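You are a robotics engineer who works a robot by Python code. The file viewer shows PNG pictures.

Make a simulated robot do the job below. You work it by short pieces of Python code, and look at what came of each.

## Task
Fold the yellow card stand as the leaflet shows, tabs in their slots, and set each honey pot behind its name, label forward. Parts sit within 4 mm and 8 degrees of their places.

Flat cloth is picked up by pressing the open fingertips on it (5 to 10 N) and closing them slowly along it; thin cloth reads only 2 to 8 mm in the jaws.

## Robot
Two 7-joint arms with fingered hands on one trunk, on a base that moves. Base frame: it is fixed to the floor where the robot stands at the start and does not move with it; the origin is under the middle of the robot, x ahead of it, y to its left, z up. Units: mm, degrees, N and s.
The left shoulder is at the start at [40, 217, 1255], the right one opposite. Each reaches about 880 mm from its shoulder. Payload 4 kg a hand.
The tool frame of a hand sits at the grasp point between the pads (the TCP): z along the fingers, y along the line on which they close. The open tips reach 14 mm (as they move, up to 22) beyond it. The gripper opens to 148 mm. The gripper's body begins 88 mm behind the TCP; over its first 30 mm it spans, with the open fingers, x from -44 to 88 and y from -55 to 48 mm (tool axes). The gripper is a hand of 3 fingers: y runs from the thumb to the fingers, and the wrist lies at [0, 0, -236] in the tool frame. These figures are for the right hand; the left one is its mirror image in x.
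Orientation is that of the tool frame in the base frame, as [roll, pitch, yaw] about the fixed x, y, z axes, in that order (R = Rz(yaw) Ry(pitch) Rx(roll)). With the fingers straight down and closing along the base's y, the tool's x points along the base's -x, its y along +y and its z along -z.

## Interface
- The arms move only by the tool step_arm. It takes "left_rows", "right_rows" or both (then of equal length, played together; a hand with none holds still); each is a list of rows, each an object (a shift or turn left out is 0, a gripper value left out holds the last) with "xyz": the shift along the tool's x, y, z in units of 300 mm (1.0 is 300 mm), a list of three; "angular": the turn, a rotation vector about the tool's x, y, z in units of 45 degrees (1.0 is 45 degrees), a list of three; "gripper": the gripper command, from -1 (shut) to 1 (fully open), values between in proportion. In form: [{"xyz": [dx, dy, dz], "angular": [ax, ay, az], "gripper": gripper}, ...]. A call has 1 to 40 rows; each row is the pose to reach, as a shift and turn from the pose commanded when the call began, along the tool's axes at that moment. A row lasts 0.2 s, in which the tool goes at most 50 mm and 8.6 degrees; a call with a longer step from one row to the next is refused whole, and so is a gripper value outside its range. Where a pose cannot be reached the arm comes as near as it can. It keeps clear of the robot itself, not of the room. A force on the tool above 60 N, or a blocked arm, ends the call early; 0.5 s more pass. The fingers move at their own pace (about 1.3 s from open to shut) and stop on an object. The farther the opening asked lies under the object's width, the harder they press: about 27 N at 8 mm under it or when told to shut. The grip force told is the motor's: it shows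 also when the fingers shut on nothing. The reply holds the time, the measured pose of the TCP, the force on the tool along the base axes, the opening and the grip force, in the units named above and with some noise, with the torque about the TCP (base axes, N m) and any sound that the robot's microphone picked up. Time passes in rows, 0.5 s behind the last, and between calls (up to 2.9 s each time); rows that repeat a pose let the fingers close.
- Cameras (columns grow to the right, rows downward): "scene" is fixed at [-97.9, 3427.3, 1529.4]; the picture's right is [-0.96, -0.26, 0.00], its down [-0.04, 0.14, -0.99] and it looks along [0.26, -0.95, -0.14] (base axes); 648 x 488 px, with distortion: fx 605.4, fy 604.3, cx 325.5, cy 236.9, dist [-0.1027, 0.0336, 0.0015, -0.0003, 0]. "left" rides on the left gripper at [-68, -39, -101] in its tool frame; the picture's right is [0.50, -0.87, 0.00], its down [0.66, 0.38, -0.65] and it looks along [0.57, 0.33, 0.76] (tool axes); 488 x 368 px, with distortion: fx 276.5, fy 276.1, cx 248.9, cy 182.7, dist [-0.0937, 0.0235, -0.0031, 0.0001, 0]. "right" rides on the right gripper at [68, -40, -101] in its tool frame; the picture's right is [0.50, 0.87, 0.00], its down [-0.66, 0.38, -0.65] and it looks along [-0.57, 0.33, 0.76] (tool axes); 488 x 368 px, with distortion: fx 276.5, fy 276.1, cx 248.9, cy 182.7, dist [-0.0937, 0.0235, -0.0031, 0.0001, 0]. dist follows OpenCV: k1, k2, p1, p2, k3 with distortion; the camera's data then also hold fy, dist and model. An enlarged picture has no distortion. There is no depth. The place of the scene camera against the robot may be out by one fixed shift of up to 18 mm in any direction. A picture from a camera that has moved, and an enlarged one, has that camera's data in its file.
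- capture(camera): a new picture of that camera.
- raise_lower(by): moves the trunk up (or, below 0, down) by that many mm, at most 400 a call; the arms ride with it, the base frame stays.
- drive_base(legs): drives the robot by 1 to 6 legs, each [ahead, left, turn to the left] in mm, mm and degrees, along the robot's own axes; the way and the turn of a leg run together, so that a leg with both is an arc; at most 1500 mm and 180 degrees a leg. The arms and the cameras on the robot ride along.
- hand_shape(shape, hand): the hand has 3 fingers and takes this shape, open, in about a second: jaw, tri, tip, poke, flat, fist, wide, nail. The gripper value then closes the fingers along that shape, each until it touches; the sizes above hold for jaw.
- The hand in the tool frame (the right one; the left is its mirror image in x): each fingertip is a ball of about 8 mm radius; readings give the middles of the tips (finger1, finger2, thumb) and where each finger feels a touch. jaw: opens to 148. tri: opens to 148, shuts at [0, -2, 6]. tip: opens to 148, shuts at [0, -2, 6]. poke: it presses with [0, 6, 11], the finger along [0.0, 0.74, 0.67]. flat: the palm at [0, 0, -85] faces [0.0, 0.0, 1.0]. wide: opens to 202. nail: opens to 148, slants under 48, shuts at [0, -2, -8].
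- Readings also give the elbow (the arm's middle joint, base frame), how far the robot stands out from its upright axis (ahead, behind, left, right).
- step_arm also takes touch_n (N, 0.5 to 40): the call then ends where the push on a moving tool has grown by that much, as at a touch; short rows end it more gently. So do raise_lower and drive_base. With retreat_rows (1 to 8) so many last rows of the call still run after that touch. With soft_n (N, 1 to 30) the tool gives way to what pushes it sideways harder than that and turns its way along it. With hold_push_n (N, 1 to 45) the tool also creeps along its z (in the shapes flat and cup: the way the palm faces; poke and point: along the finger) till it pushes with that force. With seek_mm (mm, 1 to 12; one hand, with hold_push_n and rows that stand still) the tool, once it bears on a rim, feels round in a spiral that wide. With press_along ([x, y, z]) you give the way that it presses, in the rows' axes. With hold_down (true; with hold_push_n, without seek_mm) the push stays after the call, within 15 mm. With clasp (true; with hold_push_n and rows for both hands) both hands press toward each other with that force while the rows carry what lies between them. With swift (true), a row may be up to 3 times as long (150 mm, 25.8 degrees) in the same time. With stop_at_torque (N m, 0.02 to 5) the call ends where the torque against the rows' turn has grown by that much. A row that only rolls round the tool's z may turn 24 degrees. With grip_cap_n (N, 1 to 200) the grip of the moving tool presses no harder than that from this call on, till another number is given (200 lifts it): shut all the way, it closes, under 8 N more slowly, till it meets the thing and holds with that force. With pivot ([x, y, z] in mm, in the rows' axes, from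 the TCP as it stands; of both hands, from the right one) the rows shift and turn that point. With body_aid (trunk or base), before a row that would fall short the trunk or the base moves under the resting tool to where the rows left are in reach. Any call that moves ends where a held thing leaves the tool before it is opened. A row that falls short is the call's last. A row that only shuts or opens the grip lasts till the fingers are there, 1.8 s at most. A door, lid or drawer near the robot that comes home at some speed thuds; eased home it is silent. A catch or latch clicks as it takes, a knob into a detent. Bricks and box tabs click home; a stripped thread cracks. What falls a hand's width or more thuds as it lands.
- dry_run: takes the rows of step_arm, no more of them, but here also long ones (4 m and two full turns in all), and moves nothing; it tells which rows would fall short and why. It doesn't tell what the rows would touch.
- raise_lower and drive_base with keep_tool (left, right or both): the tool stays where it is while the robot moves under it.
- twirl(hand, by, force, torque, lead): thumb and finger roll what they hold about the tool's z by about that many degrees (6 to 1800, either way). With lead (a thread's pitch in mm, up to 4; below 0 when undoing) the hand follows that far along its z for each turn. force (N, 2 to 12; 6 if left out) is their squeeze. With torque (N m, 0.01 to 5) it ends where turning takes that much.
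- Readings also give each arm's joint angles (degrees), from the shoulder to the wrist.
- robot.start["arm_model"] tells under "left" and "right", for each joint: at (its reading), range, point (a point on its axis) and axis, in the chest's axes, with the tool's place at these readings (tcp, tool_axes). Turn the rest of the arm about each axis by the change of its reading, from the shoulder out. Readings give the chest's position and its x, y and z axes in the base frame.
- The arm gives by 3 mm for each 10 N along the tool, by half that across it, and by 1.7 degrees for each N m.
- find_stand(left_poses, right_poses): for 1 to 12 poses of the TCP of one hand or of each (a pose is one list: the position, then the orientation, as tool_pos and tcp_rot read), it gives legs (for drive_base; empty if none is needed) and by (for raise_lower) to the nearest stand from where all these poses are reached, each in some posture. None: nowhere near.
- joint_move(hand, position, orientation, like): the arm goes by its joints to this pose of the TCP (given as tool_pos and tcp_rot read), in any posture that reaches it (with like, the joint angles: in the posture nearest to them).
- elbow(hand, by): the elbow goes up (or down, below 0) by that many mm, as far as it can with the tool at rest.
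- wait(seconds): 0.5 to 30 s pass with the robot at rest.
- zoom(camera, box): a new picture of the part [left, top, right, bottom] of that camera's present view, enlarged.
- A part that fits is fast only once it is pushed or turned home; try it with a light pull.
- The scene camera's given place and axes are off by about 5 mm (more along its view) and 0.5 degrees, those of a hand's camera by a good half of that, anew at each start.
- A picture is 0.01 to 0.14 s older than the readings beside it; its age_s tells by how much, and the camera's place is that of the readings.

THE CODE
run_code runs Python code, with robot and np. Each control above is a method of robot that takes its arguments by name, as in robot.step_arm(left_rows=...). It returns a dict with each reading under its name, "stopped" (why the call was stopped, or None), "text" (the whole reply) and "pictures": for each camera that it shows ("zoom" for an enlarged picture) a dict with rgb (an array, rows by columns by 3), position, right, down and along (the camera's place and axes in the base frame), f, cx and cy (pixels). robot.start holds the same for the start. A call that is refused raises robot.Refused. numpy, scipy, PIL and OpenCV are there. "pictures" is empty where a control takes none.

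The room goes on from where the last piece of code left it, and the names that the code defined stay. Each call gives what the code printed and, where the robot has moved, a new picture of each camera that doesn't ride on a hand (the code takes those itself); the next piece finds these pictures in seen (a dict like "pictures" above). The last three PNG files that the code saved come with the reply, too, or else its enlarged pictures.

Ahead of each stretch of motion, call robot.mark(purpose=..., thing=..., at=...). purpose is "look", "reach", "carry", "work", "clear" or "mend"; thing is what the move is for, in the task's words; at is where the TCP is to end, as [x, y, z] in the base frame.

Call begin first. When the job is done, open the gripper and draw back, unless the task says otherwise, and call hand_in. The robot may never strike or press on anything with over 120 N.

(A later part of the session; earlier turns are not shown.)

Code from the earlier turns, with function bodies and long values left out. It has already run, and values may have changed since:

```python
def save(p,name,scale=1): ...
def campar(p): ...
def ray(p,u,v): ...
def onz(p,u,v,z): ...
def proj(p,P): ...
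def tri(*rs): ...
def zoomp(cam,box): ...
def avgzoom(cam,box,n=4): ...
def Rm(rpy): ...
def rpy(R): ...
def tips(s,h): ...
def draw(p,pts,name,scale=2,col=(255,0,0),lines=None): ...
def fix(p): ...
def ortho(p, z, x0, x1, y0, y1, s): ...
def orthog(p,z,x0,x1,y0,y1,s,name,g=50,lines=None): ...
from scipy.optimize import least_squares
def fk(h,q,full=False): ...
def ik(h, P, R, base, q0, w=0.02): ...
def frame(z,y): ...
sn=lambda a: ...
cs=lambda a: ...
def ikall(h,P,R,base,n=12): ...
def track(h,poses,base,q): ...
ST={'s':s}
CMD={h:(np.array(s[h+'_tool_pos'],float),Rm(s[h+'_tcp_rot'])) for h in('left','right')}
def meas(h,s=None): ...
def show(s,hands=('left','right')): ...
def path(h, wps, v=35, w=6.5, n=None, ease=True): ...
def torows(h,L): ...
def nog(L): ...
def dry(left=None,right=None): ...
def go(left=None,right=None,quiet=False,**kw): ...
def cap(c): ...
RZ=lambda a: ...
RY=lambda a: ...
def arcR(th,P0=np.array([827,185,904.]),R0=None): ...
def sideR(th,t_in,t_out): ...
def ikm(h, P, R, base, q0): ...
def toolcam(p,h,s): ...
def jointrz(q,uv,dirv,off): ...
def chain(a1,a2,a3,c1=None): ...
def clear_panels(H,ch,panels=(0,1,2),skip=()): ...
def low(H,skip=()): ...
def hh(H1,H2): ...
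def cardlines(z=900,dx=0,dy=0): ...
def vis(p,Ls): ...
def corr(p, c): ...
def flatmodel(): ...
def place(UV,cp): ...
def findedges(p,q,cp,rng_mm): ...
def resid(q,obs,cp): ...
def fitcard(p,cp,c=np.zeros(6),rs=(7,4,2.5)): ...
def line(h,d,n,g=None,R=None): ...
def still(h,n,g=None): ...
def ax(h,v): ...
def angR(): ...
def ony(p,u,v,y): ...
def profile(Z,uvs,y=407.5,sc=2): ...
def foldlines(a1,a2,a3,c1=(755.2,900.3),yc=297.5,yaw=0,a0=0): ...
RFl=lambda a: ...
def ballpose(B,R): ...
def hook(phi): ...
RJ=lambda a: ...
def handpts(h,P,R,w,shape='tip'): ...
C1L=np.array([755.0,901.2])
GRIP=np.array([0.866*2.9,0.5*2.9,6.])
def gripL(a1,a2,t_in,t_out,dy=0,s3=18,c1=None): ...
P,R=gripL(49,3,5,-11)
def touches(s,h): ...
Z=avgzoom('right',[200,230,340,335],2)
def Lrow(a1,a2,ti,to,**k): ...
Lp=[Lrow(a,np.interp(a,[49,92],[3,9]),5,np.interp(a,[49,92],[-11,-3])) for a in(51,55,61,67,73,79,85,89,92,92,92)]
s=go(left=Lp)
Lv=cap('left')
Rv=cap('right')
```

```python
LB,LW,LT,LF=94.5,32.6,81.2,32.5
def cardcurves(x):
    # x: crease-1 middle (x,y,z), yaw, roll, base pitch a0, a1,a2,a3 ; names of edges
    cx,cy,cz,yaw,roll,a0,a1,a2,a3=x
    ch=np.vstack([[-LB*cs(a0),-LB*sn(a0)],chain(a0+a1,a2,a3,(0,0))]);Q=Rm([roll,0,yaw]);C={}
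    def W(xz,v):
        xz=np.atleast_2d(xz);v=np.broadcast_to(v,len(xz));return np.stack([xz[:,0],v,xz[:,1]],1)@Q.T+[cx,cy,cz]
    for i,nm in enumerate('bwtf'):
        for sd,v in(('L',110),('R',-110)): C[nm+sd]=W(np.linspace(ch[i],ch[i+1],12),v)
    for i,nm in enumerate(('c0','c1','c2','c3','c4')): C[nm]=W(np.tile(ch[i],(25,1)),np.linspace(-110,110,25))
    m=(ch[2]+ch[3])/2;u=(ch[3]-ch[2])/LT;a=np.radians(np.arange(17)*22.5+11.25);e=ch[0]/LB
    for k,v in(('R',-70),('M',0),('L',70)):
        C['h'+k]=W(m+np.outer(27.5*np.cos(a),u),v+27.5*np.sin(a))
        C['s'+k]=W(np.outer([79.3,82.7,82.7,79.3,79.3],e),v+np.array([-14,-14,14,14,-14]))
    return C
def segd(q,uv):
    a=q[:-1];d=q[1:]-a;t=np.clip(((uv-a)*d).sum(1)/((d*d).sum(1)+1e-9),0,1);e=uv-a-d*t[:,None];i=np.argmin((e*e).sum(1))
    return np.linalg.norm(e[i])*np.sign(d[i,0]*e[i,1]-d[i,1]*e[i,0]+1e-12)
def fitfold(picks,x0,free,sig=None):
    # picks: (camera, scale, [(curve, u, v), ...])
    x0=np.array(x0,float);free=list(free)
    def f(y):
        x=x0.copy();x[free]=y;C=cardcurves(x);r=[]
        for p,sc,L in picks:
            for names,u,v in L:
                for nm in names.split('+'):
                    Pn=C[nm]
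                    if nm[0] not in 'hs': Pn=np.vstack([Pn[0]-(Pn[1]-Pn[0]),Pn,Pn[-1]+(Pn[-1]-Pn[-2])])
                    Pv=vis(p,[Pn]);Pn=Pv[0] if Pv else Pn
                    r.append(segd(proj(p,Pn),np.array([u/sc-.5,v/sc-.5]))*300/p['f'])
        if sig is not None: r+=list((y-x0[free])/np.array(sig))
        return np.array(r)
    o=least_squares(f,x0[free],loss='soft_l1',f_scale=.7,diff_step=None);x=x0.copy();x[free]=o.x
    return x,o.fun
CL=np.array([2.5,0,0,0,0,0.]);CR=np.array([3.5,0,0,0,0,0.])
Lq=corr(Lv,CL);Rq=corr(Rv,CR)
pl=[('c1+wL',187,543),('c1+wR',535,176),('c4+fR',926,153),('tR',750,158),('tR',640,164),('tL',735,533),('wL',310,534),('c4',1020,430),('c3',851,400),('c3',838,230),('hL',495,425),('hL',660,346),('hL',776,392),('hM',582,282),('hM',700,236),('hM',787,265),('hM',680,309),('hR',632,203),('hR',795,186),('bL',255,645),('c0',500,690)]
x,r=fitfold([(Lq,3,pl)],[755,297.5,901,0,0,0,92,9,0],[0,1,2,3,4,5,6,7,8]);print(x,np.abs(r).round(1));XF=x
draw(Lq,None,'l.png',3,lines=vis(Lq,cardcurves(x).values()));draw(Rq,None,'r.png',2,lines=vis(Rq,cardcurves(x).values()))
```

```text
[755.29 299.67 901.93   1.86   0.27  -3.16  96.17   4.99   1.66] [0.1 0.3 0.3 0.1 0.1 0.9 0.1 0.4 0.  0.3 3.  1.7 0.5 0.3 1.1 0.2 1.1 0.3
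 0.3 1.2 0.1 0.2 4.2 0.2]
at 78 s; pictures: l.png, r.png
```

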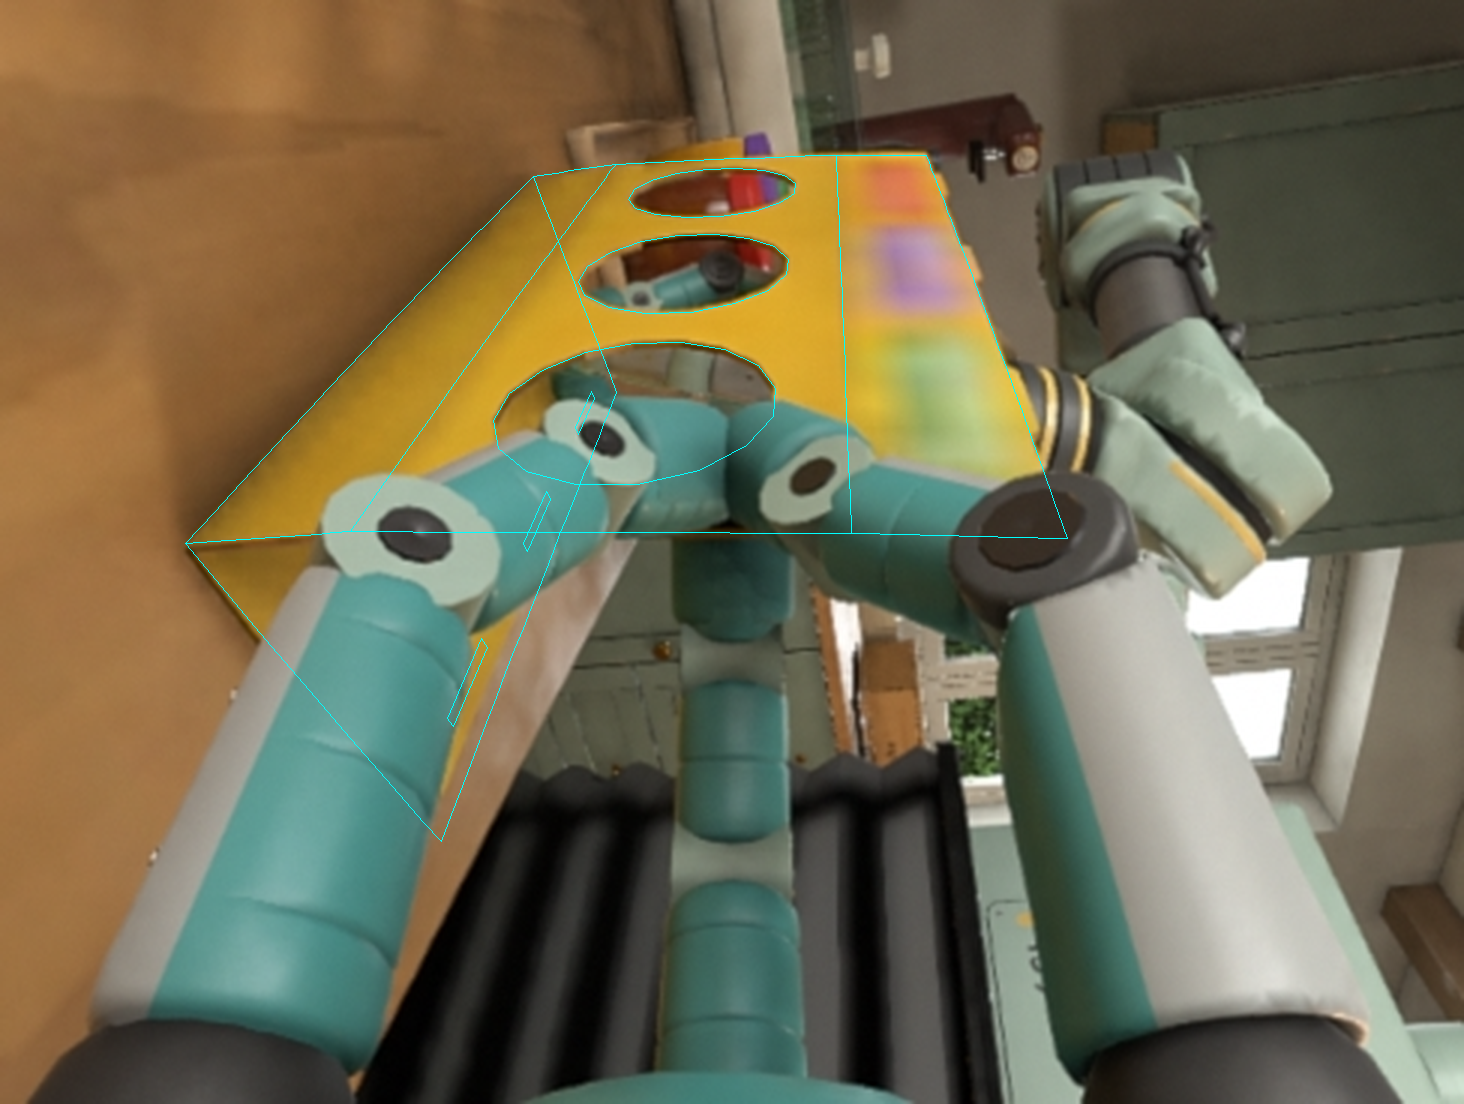

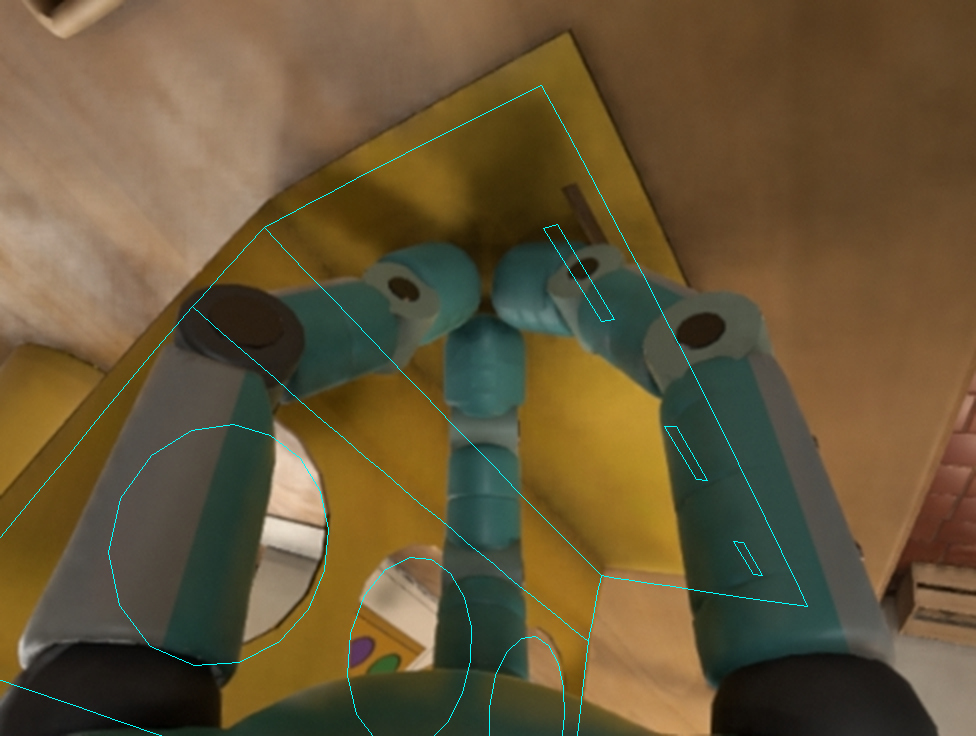

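```python
C1P=C1L+[0,-1.0]
tout=lambda th:float(np.interp(th,[101,115,130,150,165,176,185],[-3,0,2,7,16,24,26]))
a2s=[9,9.5,11,14,19,25,31,37,43,49,54,57,58]
Lp=[Lrow(92,a,5,tout(92+a),c1=C1L+[0,-min(1,i/3)]) for i,a in enumerate(a2s)]
CMD['right']=(meas('right')[0]+[0,0,-2],RJ(22))
Rp=nog(path('right',[([694,232,930],RJ(21)),([640,255,958],RJ(12)),([608,295,972],RJ(4))],n=9))
Rp=Rp+[Rp[-1]]*(len(Lp)-len(Rp))
for a,l,r in zip(a2s,Lp,Rp): print(a,clear_panels(handpts('right',r[0],r[1],4),chain(92,a,2,C1L)),low(handpts('left',l[0],l[1],2))[0])
print([clear_panels(handpts('right',Rp[-1][0],Rp[-1][1],4),chain(92,a,2,C1L)) for a in(65,75,88)])
t=dry(Lp,Rp)
```

```text
9 (33.4, 'th1', 1) ('wrist', 56.6)
9.5 (38.2, 'palm', 2) ('wrist', 56.2)
11 (43.8, 'palm', 2) ('wrist', 55.4)
14 (50.2, 'palm', 2) ('wrist', 54.4)
19 (53.2, 'palm', 2) ('wrist', 53.2)
25 (50.0, 'fB0', 2) ('wrist', 51.7)
31 (45.2, 'th1', 2) ('wrist', 49.5)
37 (39.4, 'fB0', 2) ('wrist', 47.1)
43 (34.9, 'th1', 2) ('fA0', 43.8)
49 (28.5, 'fB0', 2) ('fA0', 36.9)
54 (25.0, 'fB1', 2) ('fA0', 31.3)
57 (23.2, 'th1', 2) ('fA0', 27.9)
58 (22.7, 'fB1', 2) ('fA0', 26.8)
[(19.9, 'fB1', 2), (20.4, 'fB2', 2), (33.7, 'fB2', 2)]
every row is in reach
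left fingertips at the last pose, as now bent (base frame): [[707.0, 400.0, 965.0], [696.0, 401.0, 958.0], [698.0, 399.0, 971.0]]
right fingertips at the last pose, as now bent (base frame): [[597.0, 295.0, 964.0], [613.0, 303.0, 965.0], [613.0, 286.0, 965.0]]
at 78 s; pictures: scene
```

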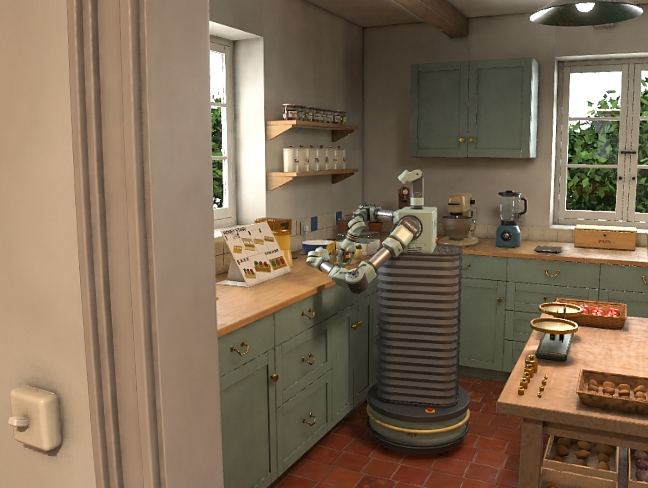

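```python
robot.mark(purpose='work',thing='yellow card stand: fold the top over',at=[701,404,968])
s=go(Lp,Rp)
CMD['right']=(meas('right')[0],CMD['right'][1])
Lv=cap('left');Rv=cap('right');Lq=corr(Lv,CL);Rq=corr(Rv,CR)
x=[755.3,299,901.5,1.5,0,0,92,55,0]
draw(Lq,None,'l.png',3,lines=vis(Lq,cardcurves(x).values()));draw(Rq,None,'r.png',3,lines=vis(Rq,cardcurves(x).values()))
```

```text
t 81.6 stopped: None
  left pos [700.9, 405.9, 966.9] rot [-99.4, 29.4, 176.4] F [0.1, -0.2, 0.0] M [-0.07, 0.05, -0.01] w 0.2 gf 25.4
    tips [[-5.4, 4.4, 4.0], [9.2, 3.7, 5.2], [0.3, -4.5, 5.2]] q [33.4, 40.6, -34.9, 105.0, -78.0, 66.8, -111.2]
  right pos [605.8, 294.0, 970.5] rot [-178.1, 3.1, -150.2] F [0.0, 0.1, -0.6] M [0.02, -0.03, -0.02] w 4.6 gf 0.0
    tips [[8.4, 5.4, 6.2], [-8.9, 4.9, 5.8], [-0.1, -10.5, 6.2]] q [96.0, 21.7, -87.6, 128.2, -122.7, 111.4, 130.9]
  > left_touch: [-, [4.6, 2.0, 4.6], -]
  > left joints allow a turn about the tool's z of: [60.0, -360.0]
  > right joints allow a turn about the tool's z of: [70.0, -310.0]
at 82 s; pictures: scene, l.png, r.png
```

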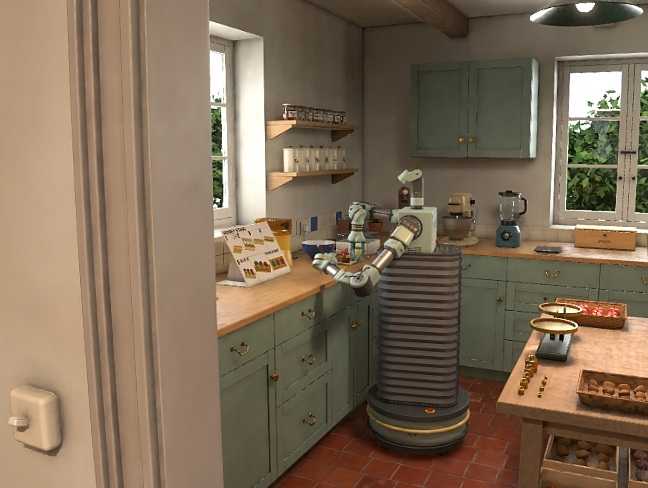

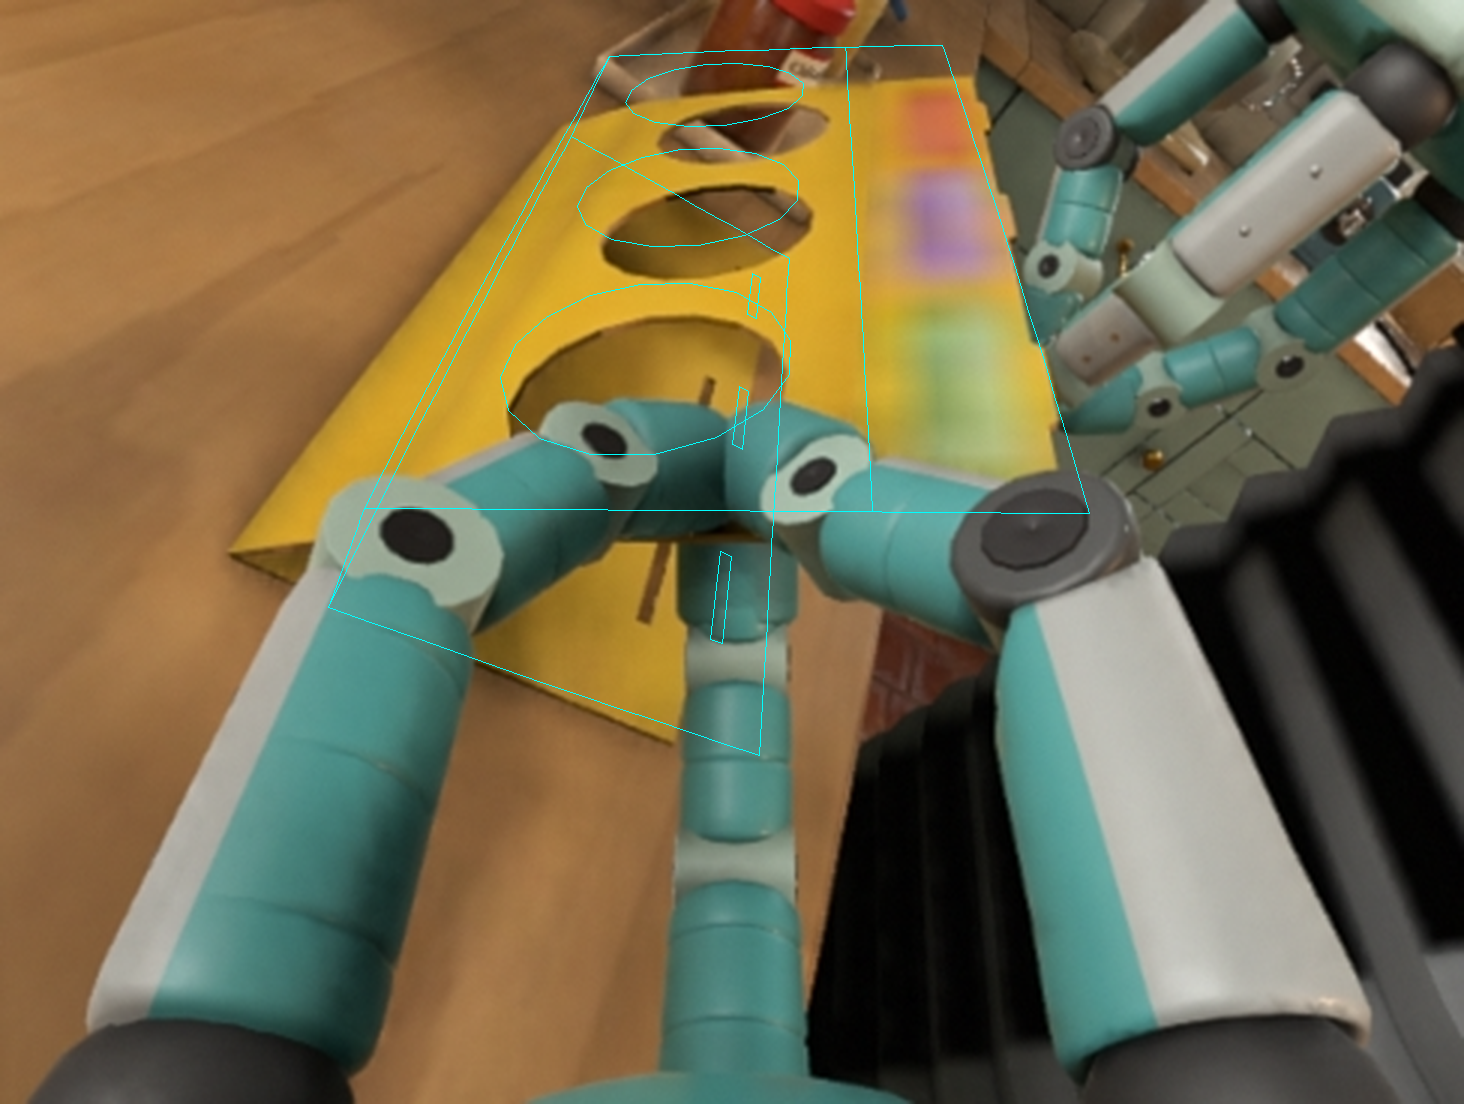

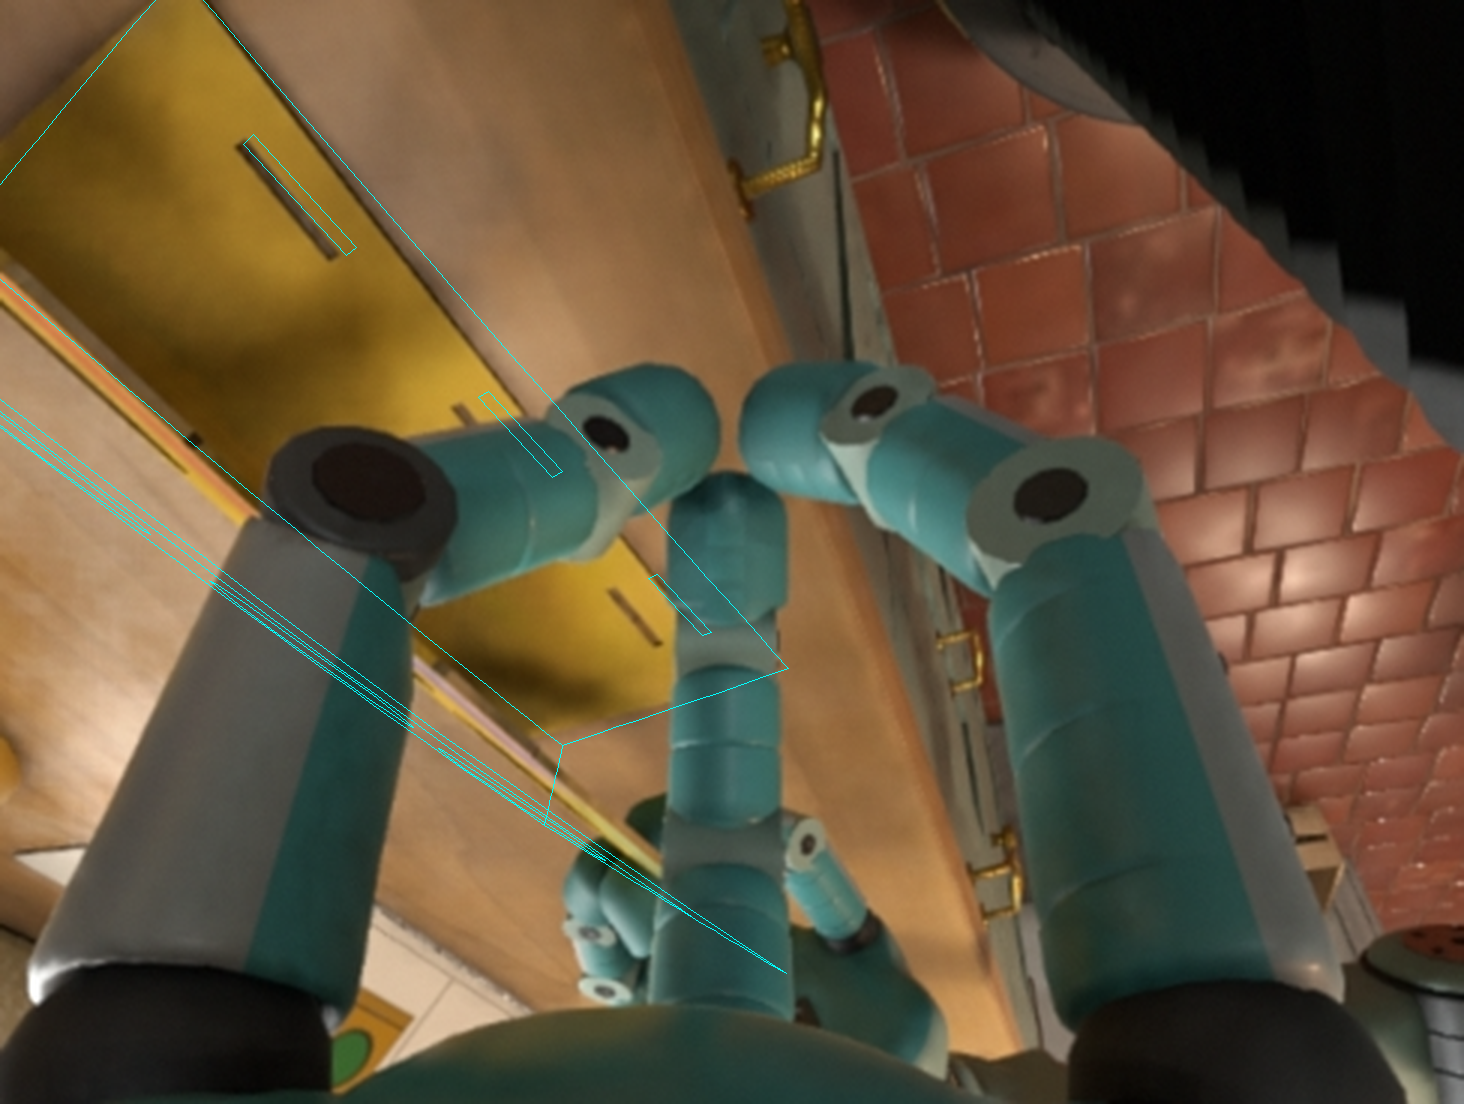

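```python
pl=[('c1+wL',230,553),('c1+wR',563,127),('c4+fR',973,77),('tR',750,88),('tR',650,100),('tL',735,541),('tL',640,541),('wL',305,542),('c4',1050,430),('c3',872,400),('c3',866,200),('hL',508,410),('hL',680,317),('hL',787,372),('hM',602,247),('hM',740,186),('hM',812,215),('hM',670,277),('hR',658,150),('hR',829,122),('bL',295,582),('bL',670,741),('sL',645,622),('sL',660,560)]
pr=[('sR',238,147),('sR',333,259),('sM',455,406),('sL',612,591),('sL',658,644),('c0',203,3),('c0',495,370),('c0',630,555),('bL',600,725),('bR',5,130),('bR',140,8)]
x,r=fitfold([(Lq,3,pl)],[770,299,901.5,-3,0,0,125,20,0],[0,1,2,3,4,5,6,7,8]);print(x,np.abs(r).round(1));XF=x
x2,r=fitfold([(Rq,3,pr)],[770,296,900,-3,0,0,125,20,0],[0,1,2,3,4,5]);print(x2,np.abs(r).round(1))
draw(Lq,None,'l.png',3,lines=vis(Lq,cardcurves(x).values()))
Z=avgzoom('scene',[300,230,370,283],2);draw(fix(Z),None,'c.png',lines=cardcurves(x).values())
```

```text
[767.1  296.88 903.05  -2.59  -0.13   0.19 132.17  12.24  -2.51] [0.3 0.3 0.  0.6 0.3 0.1 1.6 0.5 0.1 0.8 0.1 0.5 4.5 1.3 0.3 0.3 0.4 0.8
 0.  0.2 1.8 0.6 0.2 0.1 0.3 0.1 0.5]
[764.41 290.56 902.4   -3.63   0.36   0.14 125.    20.     0.  ] [0.4 0.1 0.1 0.2 0.4 0.9 2.4 0.2 0.1 0.  0. ]
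at 82 s; pictures: l.png, c.png
```

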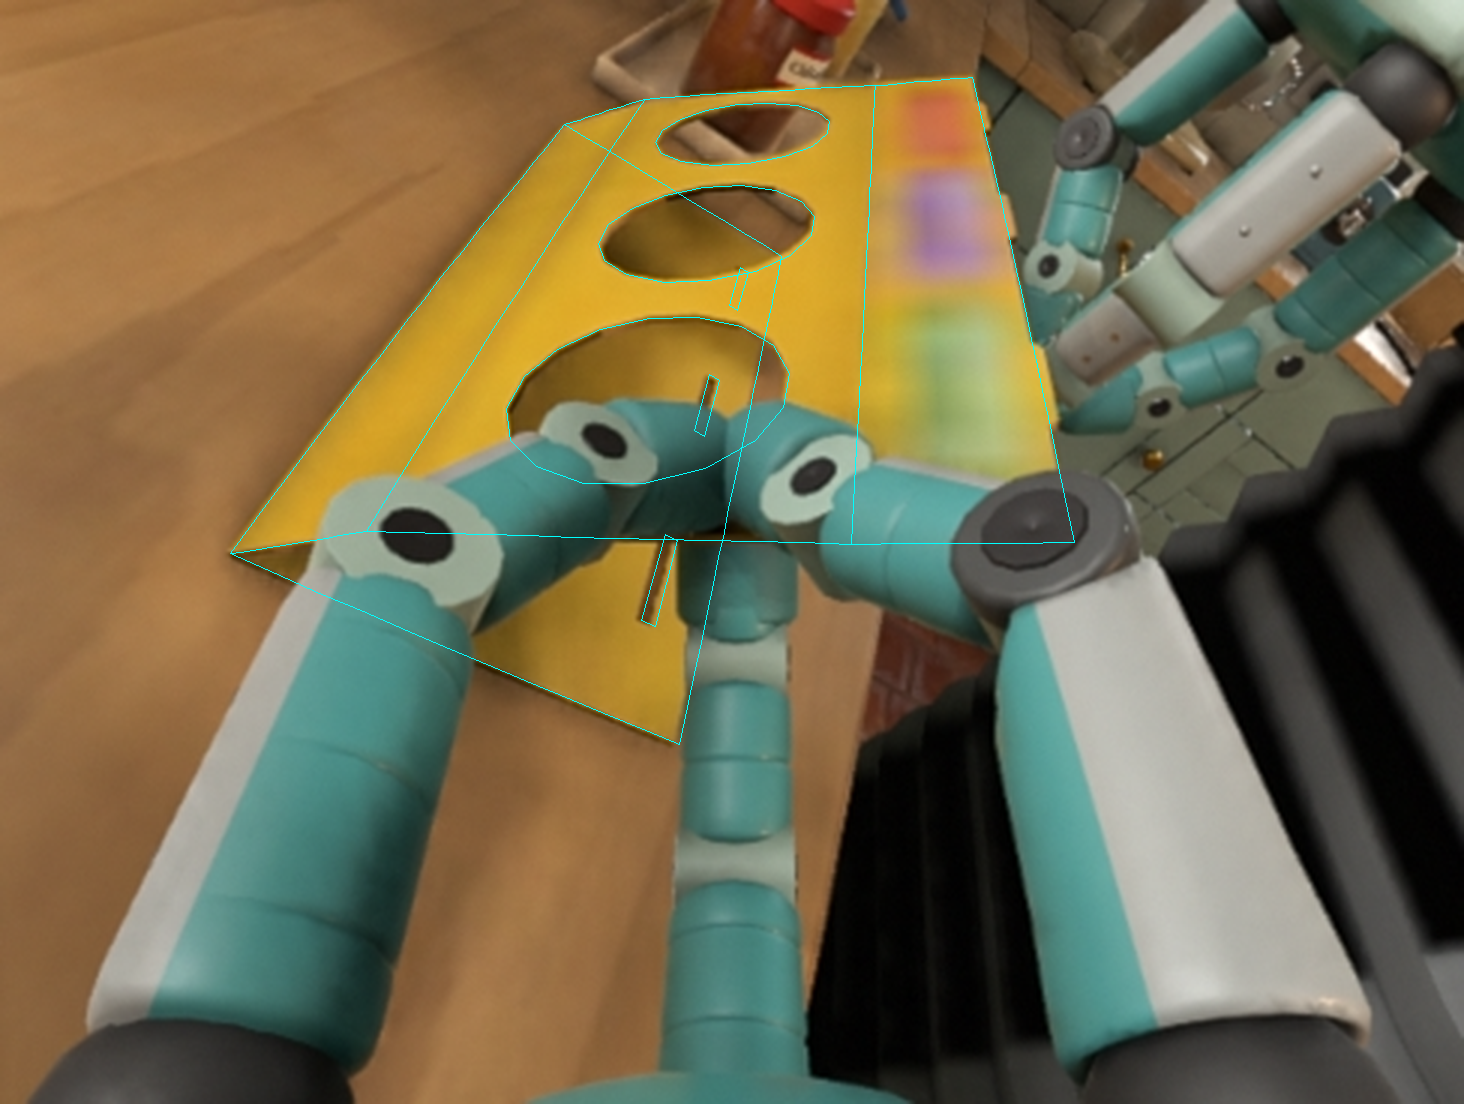

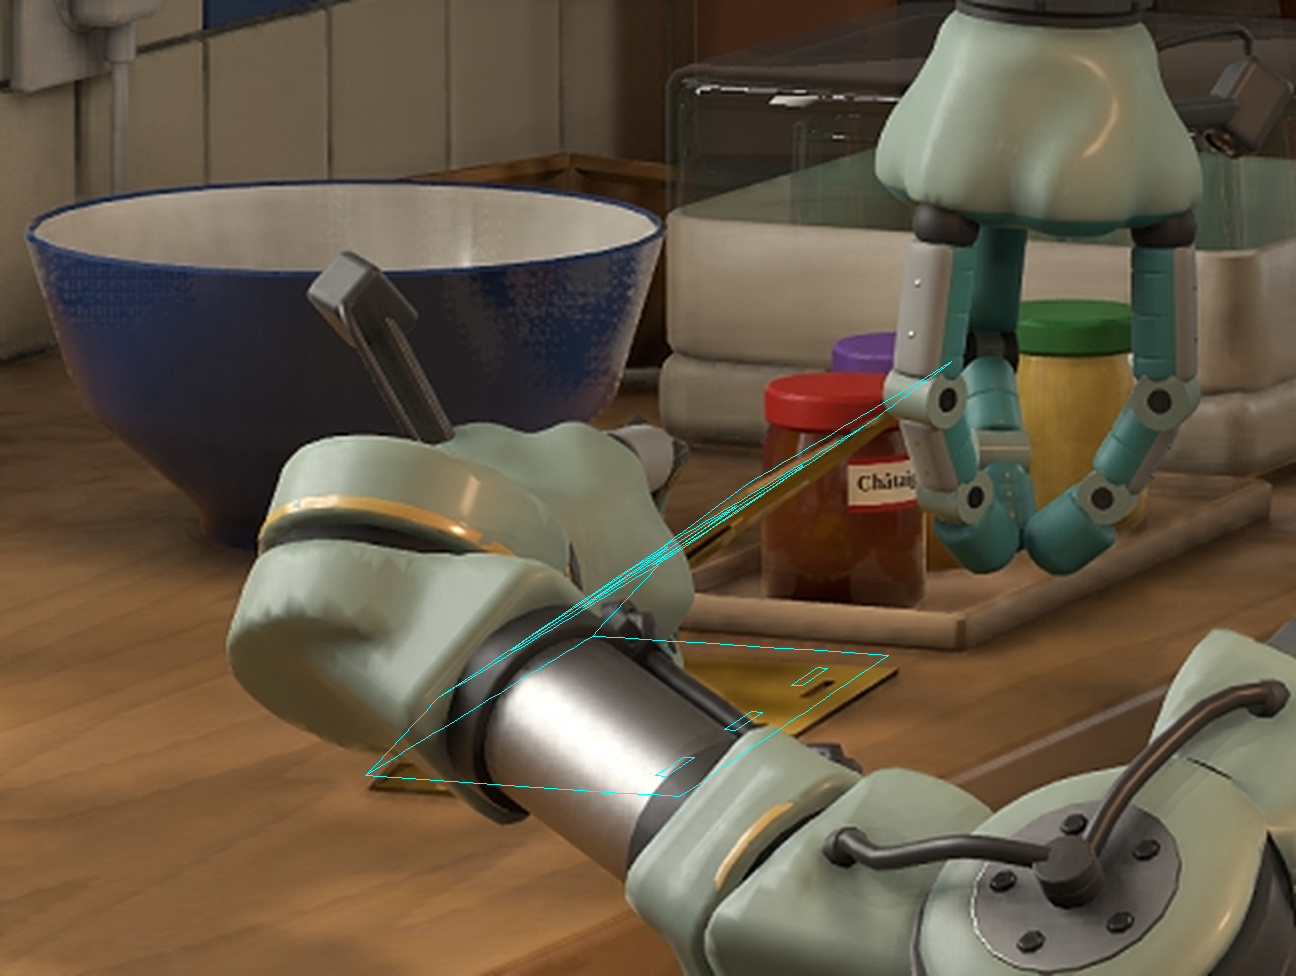

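```python
def topframe(x):
    cx,cy,cz,yaw,roll,a0,a1,a2,a3=x;Q=Rm([roll,0,yaw]);ch=chain(a0+a1,a2,0,(0,0))
    return np.array([cx,cy,cz])+Q@np.array([ch[1,0],0,ch[1,1]]),Q@RY(-(a0+a1+a2))
X0=XF.copy();X0[4]=0;X0[5]=0;X0[6]=132.3
HP,HR=meas('left');o,T=topframe(X0)
gp=T.T@(HP+HR@GRIP-o);print('grip in top frame',gp,'hand z',T.T@HR[:,2]*100,'cmd-meas',CMD['left'][0]-HP)
def Lpose(a1,a2,to,lag=0,X=None,dz=0,ti=5,yawh=0):
    x=np.array(X0 if X is None else X,float);x[6]=a1;x[7]=a2;o,T=topframe(x)
    R=RZ(yawh)@sideR(a1+a2+lag,ti,to)@Rm([0,0,60])
    return (o+T@gp-R@GRIP+[0,0,dz],R,None)
CMD['left']=(HP,CMD['left'][1])
print(Lpose(132.3,12.2,7,5.5)[0]-HP)
def cardch(X,a1,a2,a3=0,y=400):
    return chain(a1,a2,a3,(X[0]-(y-X[1])*sn(X[3]),901.5))
back=[Lpose(a1,a2,to,lg) for a1,a2,to,lg in[(131,11.5,6.5,5),(127,10.5,5.5,5),(122,9.5,4,4),(117,8.5,3,4),(113,8,2,3.5),(111,8,2,3.5)]]
for yR,lean in[(345,24),(345,28),(330,24)]:
    PR=np.array([X0[0]-(yR-X0[1])*sn(X0[3])-2-86+7,yR,916.]);HRr=handpts('right',PR,RJ(lean),4)
    print(yR,lean,PR)
    for a1,a2,to,lg in[(111,8,2,3.5),(100,25,3,7),(80,52,5,7),(55,85,7,7),(25,120,10,7),(50,91,8,5),(68,72,6,2)]:
        l=Lpose(a1,a2,to,lg);H=handpts('left',l[0],l[1],2)
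        print('   ',a1,a2,l[0],clear_panels(HRr,cardch(X0,a1,a2,y=yR)),hh(H,HRr),low(H)[0])
    dry(right=[(PR+[-30,-10,30],RJ(lean-8),None),(PR,RJ(lean),None)])
```

```text
grip in top frame [ 62.03 100.25  -0.51] hand z [-13.37 -98.78   7.94] cmd-meas [-0.39 -1.32  0.85]
[ 0.05 -0.03  0.07]
345 24 [688.27 345.   916.  ]
    111 8 [732.71 404.77 990.09] (19.4, 'palm', 2) (22.5, 'fA2', 'fB0') ('wrist', 53.9)
    100 25 [732.9  404.69 988.79] (14.1, 'palm', 2) (22.4, 'fA2', 'fB0') ('fA0', 54.0)
    80 52 [738.06 404.33 984.5 ] (12.9, 'palm', 2) (25.8, 'fA2', 'fB0') ('fA0', 47.1)
    55 85 [744.73 403.9  973.31] (15.6, 'palm', 2) (31.6, 'fA2', 'fB0') ('fA0', 33.6)
    25 120 [752.09 403.36 956.49] (10.4, 'th0', 2) (37.5, 'th2', 'fB0') ('fA0', 17.0)
    50 91 [746.4  403.76 970.8 ] (15.4, 'th0', 2) (33.0, 'fA2', 'fB0') ('fA0', 32.2)
    68 72 [738.46 404.25 976.61] (8.6, 'palm', 2) (25.3, 'fA2', 'fB0') ('fA0', 38.4)
every row is in reach
right fingertips at the last pose, as now bent (base frame): [[683.0, 345.0, 906.0], [697.0, 354.0, 913.0], [697.0, 336.0, 912.0]]
345 28 [688.27 345.   916.  ]
    111 8 [732.71 404.77 990.09] (26.7, 'palm', 2) (24.7, 'fA2', 'fB0') ('wrist', 53.9)
    100 25 [732.9  404.69 988.79] (21.3, 'palm', 2) (24.9, 'fA2', 'fB0') ('fA0', 54.0)
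    80 52 [738.06 404.33 984.5 ] (19.9, 'palm', 2) (28.6, 'fA2', 'fB0') ('fA0', 47.1)
    55 85 [744.73 403.9  973.31] (20.7, 'th0', 2) (34.7, 'fA2', 'fB0') ('fA0', 33.6)
    25 120 [752.09 403.36 956.49] (13.8, 'th1', 2) (40.6, 'th2', 'fB0') ('fA0', 17.0)
    50 91 [746.4  403.76 970.8 ] (19.7, 'fB0', 2) (36.1, 'fA2', 'fB0') ('fA0', 32.2)
    68 72 [738.46 404.25 976.61] (14.8, 'palm', 2) (28.3, 'fA2', 'fB0') ('fA0', 38.4)
every row is in reach
right fingertips at the last pose, as now bent (base frame): [[684.0, 345.0, 906.0], [698.0, 354.0, 913.0], [697.0, 336.0, 913.0]]
330 24 [687.6 330.  916. ]
    111 8 [732.71 404.77 990.09] (19.4, 'palm', 2) (31.5, 'fA2', 'fB0') ('wrist', 53.9)
    100 25 [732.9  404.69 988.79] (14.1, 'palm', 2) (31.4, 'fA2', 'fB0') ('fA0', 54.0)
    80 52 [738.06 404.33 984.5 ] (12.9, 'palm', 2) (34.2, 'fA2', 'fB0') ('fA0', 47.1)
    55 85 [744.73 403.9  973.31] (15.6, 'palm', 2) (38.9, 'fA2', 'fB0') ('fA0', 33.6)
    25 120 [752.09 403.36 956.49] (10.4, 'th0', 2) (43.7, 'th2', 'fB0') ('fA0', 17.0)
    50 91 [746.4  403.76 970.8 ] (15.4, 'th0', 2) (40.2, 'fA2', 'fB0') ('fA0', 32.2)
    68 72 [738.46 404.25 976.61] (8.6, 'palm', 2) (33.5, 'fA2', 'fB0') ('fA0', 38.4)
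every row is in reach
right fingertips at the last pose, as now bent (base frame): [[682.0, 330.0, 906.0], [697.0, 339.0, 912.0], [696.0, 321.0, 912.0]]
at 82 s; pictures: scene
```

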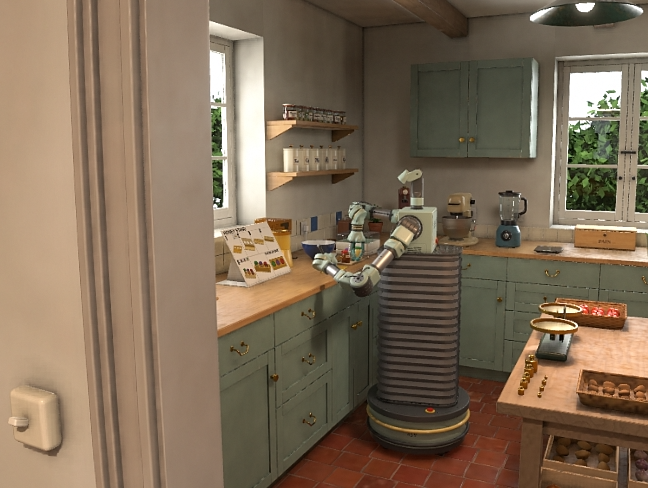

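```python
robot.mark(purpose='mend',thing='yellow card stand: pin the base that slid',at=[696,345,916])
Lp=back+[back[-1]]*4
Rp=[CMD['right']+(None,)]*1+nog(path('right',[([645,322,957],RJ(16)),([692,344,932],RJ(27))],n=9))
print([clear_panels(handpts('right',r[0],r[1],4),cardch(X0,*a,y=330))[0] for r,a in zip(Rp,[(131,11.5),(127,10.5),(122,9.5),(117,8.5),(113,8)]+[(111,8)]*5)])
s=go(Lp,Rp)
Lv=cap('left');Rv=cap('right');Lq=corr(Lv,CL);Rq=corr(Rv,CR)
x=X0.copy();x[6:9]=[111,8,0]
draw(Lq,None,'l.png',2,lines=vis(Lq,cardcurves(x).values()));draw(Rq,tips(s,'right'),'r.png',2,lines=vis(Rq,cardcurves(x).values()))
```

```text
[25.1, 26.3, 31.0, 38.1, 42.8, 41.1, 35.6, 29.9, 22.9, 17.0]
t 84.6 stopped: None
  left pos [733.2, 403.7, 990.2] rot [-94.9, 2.4, -178.9] F [-0.4, 0.1, -0.6] M [0.04, -0.01, -0.01] w 0.2 gf 25.1
    tips [[-4.1, 3.6, 3.4], [8.5, 4.0, 4.6], [0.3, -4.5, 5.2]] q [38.4, 38.5, -36.4, 98.8, -73.6, 67.6, -86.6]
  right pos [693.7, 343.0, 933.5] rot [-165.9, 22.6, -147.4] F [-0.3, -0.7, -0.4] M [0.01, 0.03, 0.04] w 4.6 gf 0.2
    tips [[8.4, 5.4, 6.2], [-8.9, 4.9, 5.8], [-0.1, -10.5, 6.2]] q [96.4, 12.3, -100.8, 123.1, -149.3, 108.3, 138.9]
  > left_touch: [-, [3.9, 2.2, 5.2], -]
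  > left joints allow a turn about the tool's z of: [80.0, -340.0]
  > right joints allow a turn about the tool's z of: [50.0, -260.0]
at 85 s; pictures: scene, l.png, r.png
```

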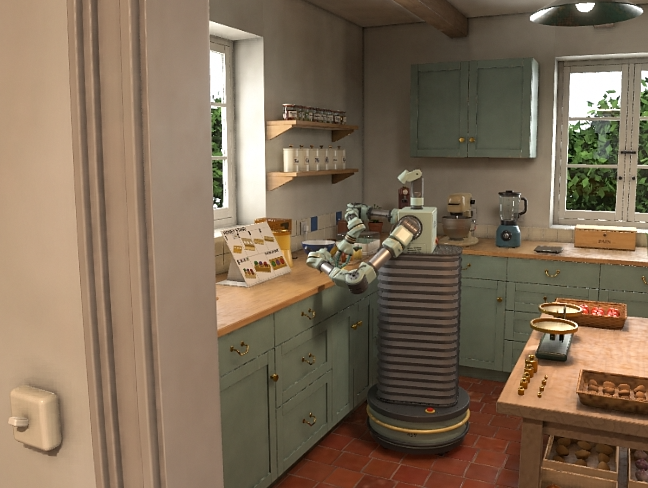

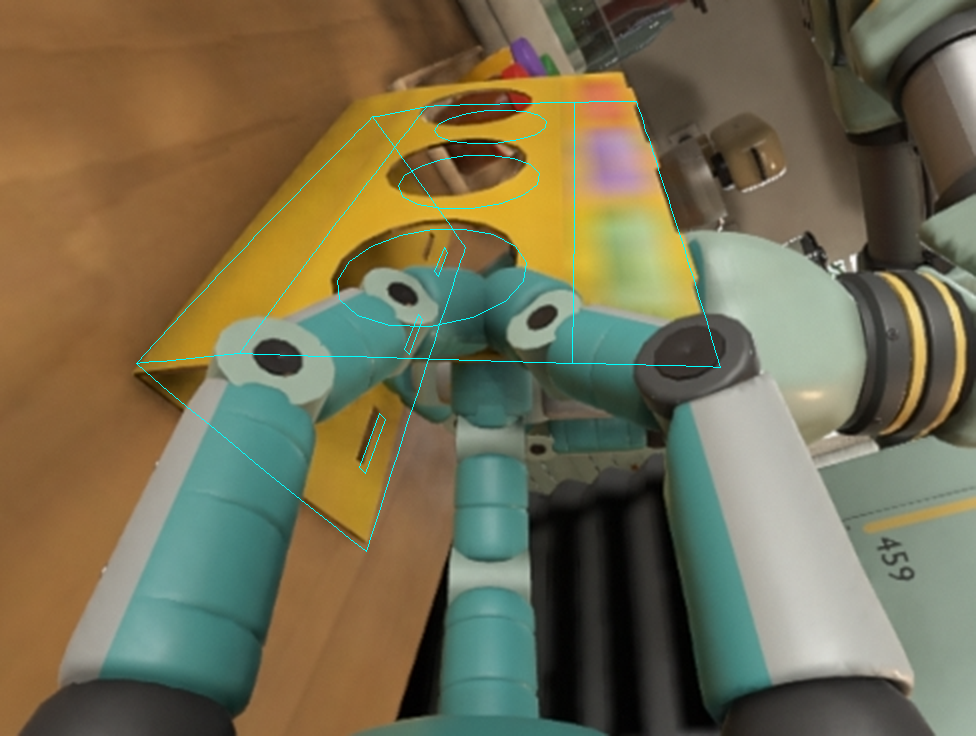

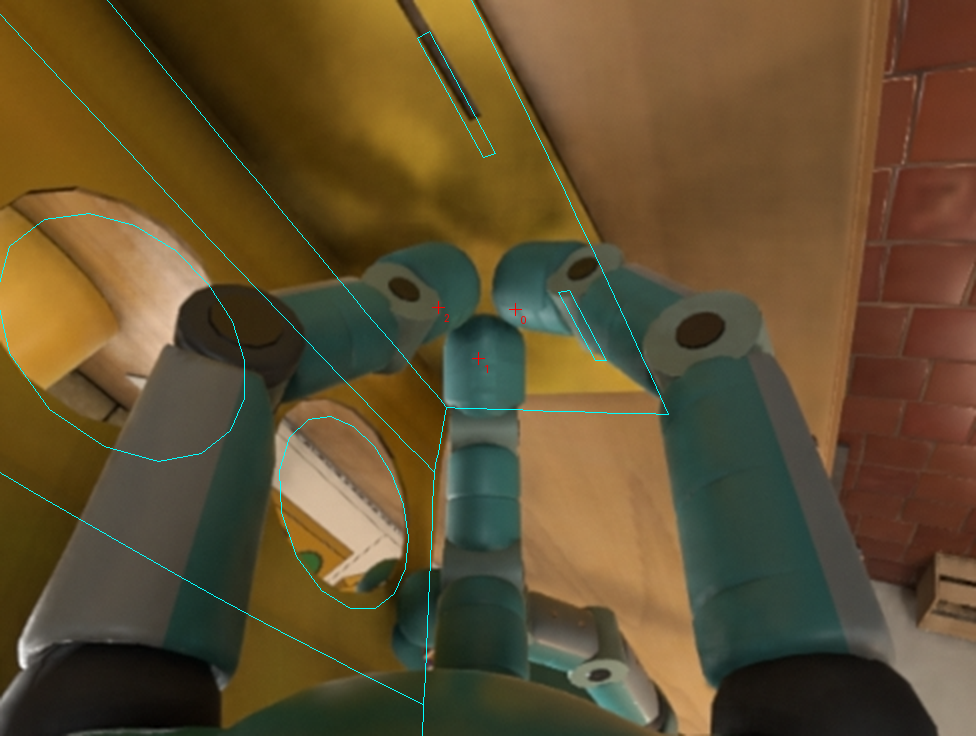

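```python
s=go(right=line('right',[3,-1,-24],8),touch_n=3)
s=go(right=still('right',5),hold_push_n=12,hold_down=True,press_along=ax('right',[0,0,-1]))
Lv=cap('left');Lq=corr(Lv,CL);save(Lv,'l.png',3)
```

```text
t 86.5 stopped: stopped in row 7 (right hand): the force on the tool changed by as much as was asked; the commanded pose now lies on the row's line, as far along as the tool got
  right pos [695.9, 343.3, 919.1] rot [-166.0, 22.6, -147.4] F [0.5, 1.3, 1.5] M [-0.01, 0.01, -0.04] w 4.9 gf 0.1
    tips [[7.1, 3.9, 5.8], [-8.9, 4.9, 5.8], [-0.1, -10.5, 6.2]] q [95.2, 12.1, -102.7, 122.6, -150.6, 106.7, 140.2]
  > left_touch: [-, [4.9, 2.5, 4.9], -]
  > right_touch: [[10.5, 6.7, 12.1], -, -]
  > right joints allow a turn about the tool's z of: [40.0, -360.0]
  > stopped in row 7 (right hand): the force on the tool changed by as much as was asked; the commanded pose now lies on the row's line, as far along as the tool got
t 88.2 stopped: None
  right pos [694.7, 344.7, 916.0] rot [-166.1, 23.0, -147.3] F [-4.5, -1.0, 12.3] M [-0.01, 0.12, 0.0] w 4.6 gf 0.1
    tips [[6.5, 3.5, 4.0], [-8.9, 4.9, 5.8], [0.0, -11.3, 6.5]] q [94.8, 12.2, -102.9, 122.9, -151.4, 106.5, 140.5]
  > left_mean force: [0.68, 0.25, -0.95]
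  > left_touch: [-, [3.9, 1.9, 4.7], -]
  > right_mean force: [-2.95, -0.12, 8.83]
  > right_still pressing with: 12
  > right_touch: [[9.0, 3.8, 11.3], -, -]
  > right joints allow a turn about the tool's z of: [40.0, -360.0]
at 88 s; pictures: scene, l.png
```

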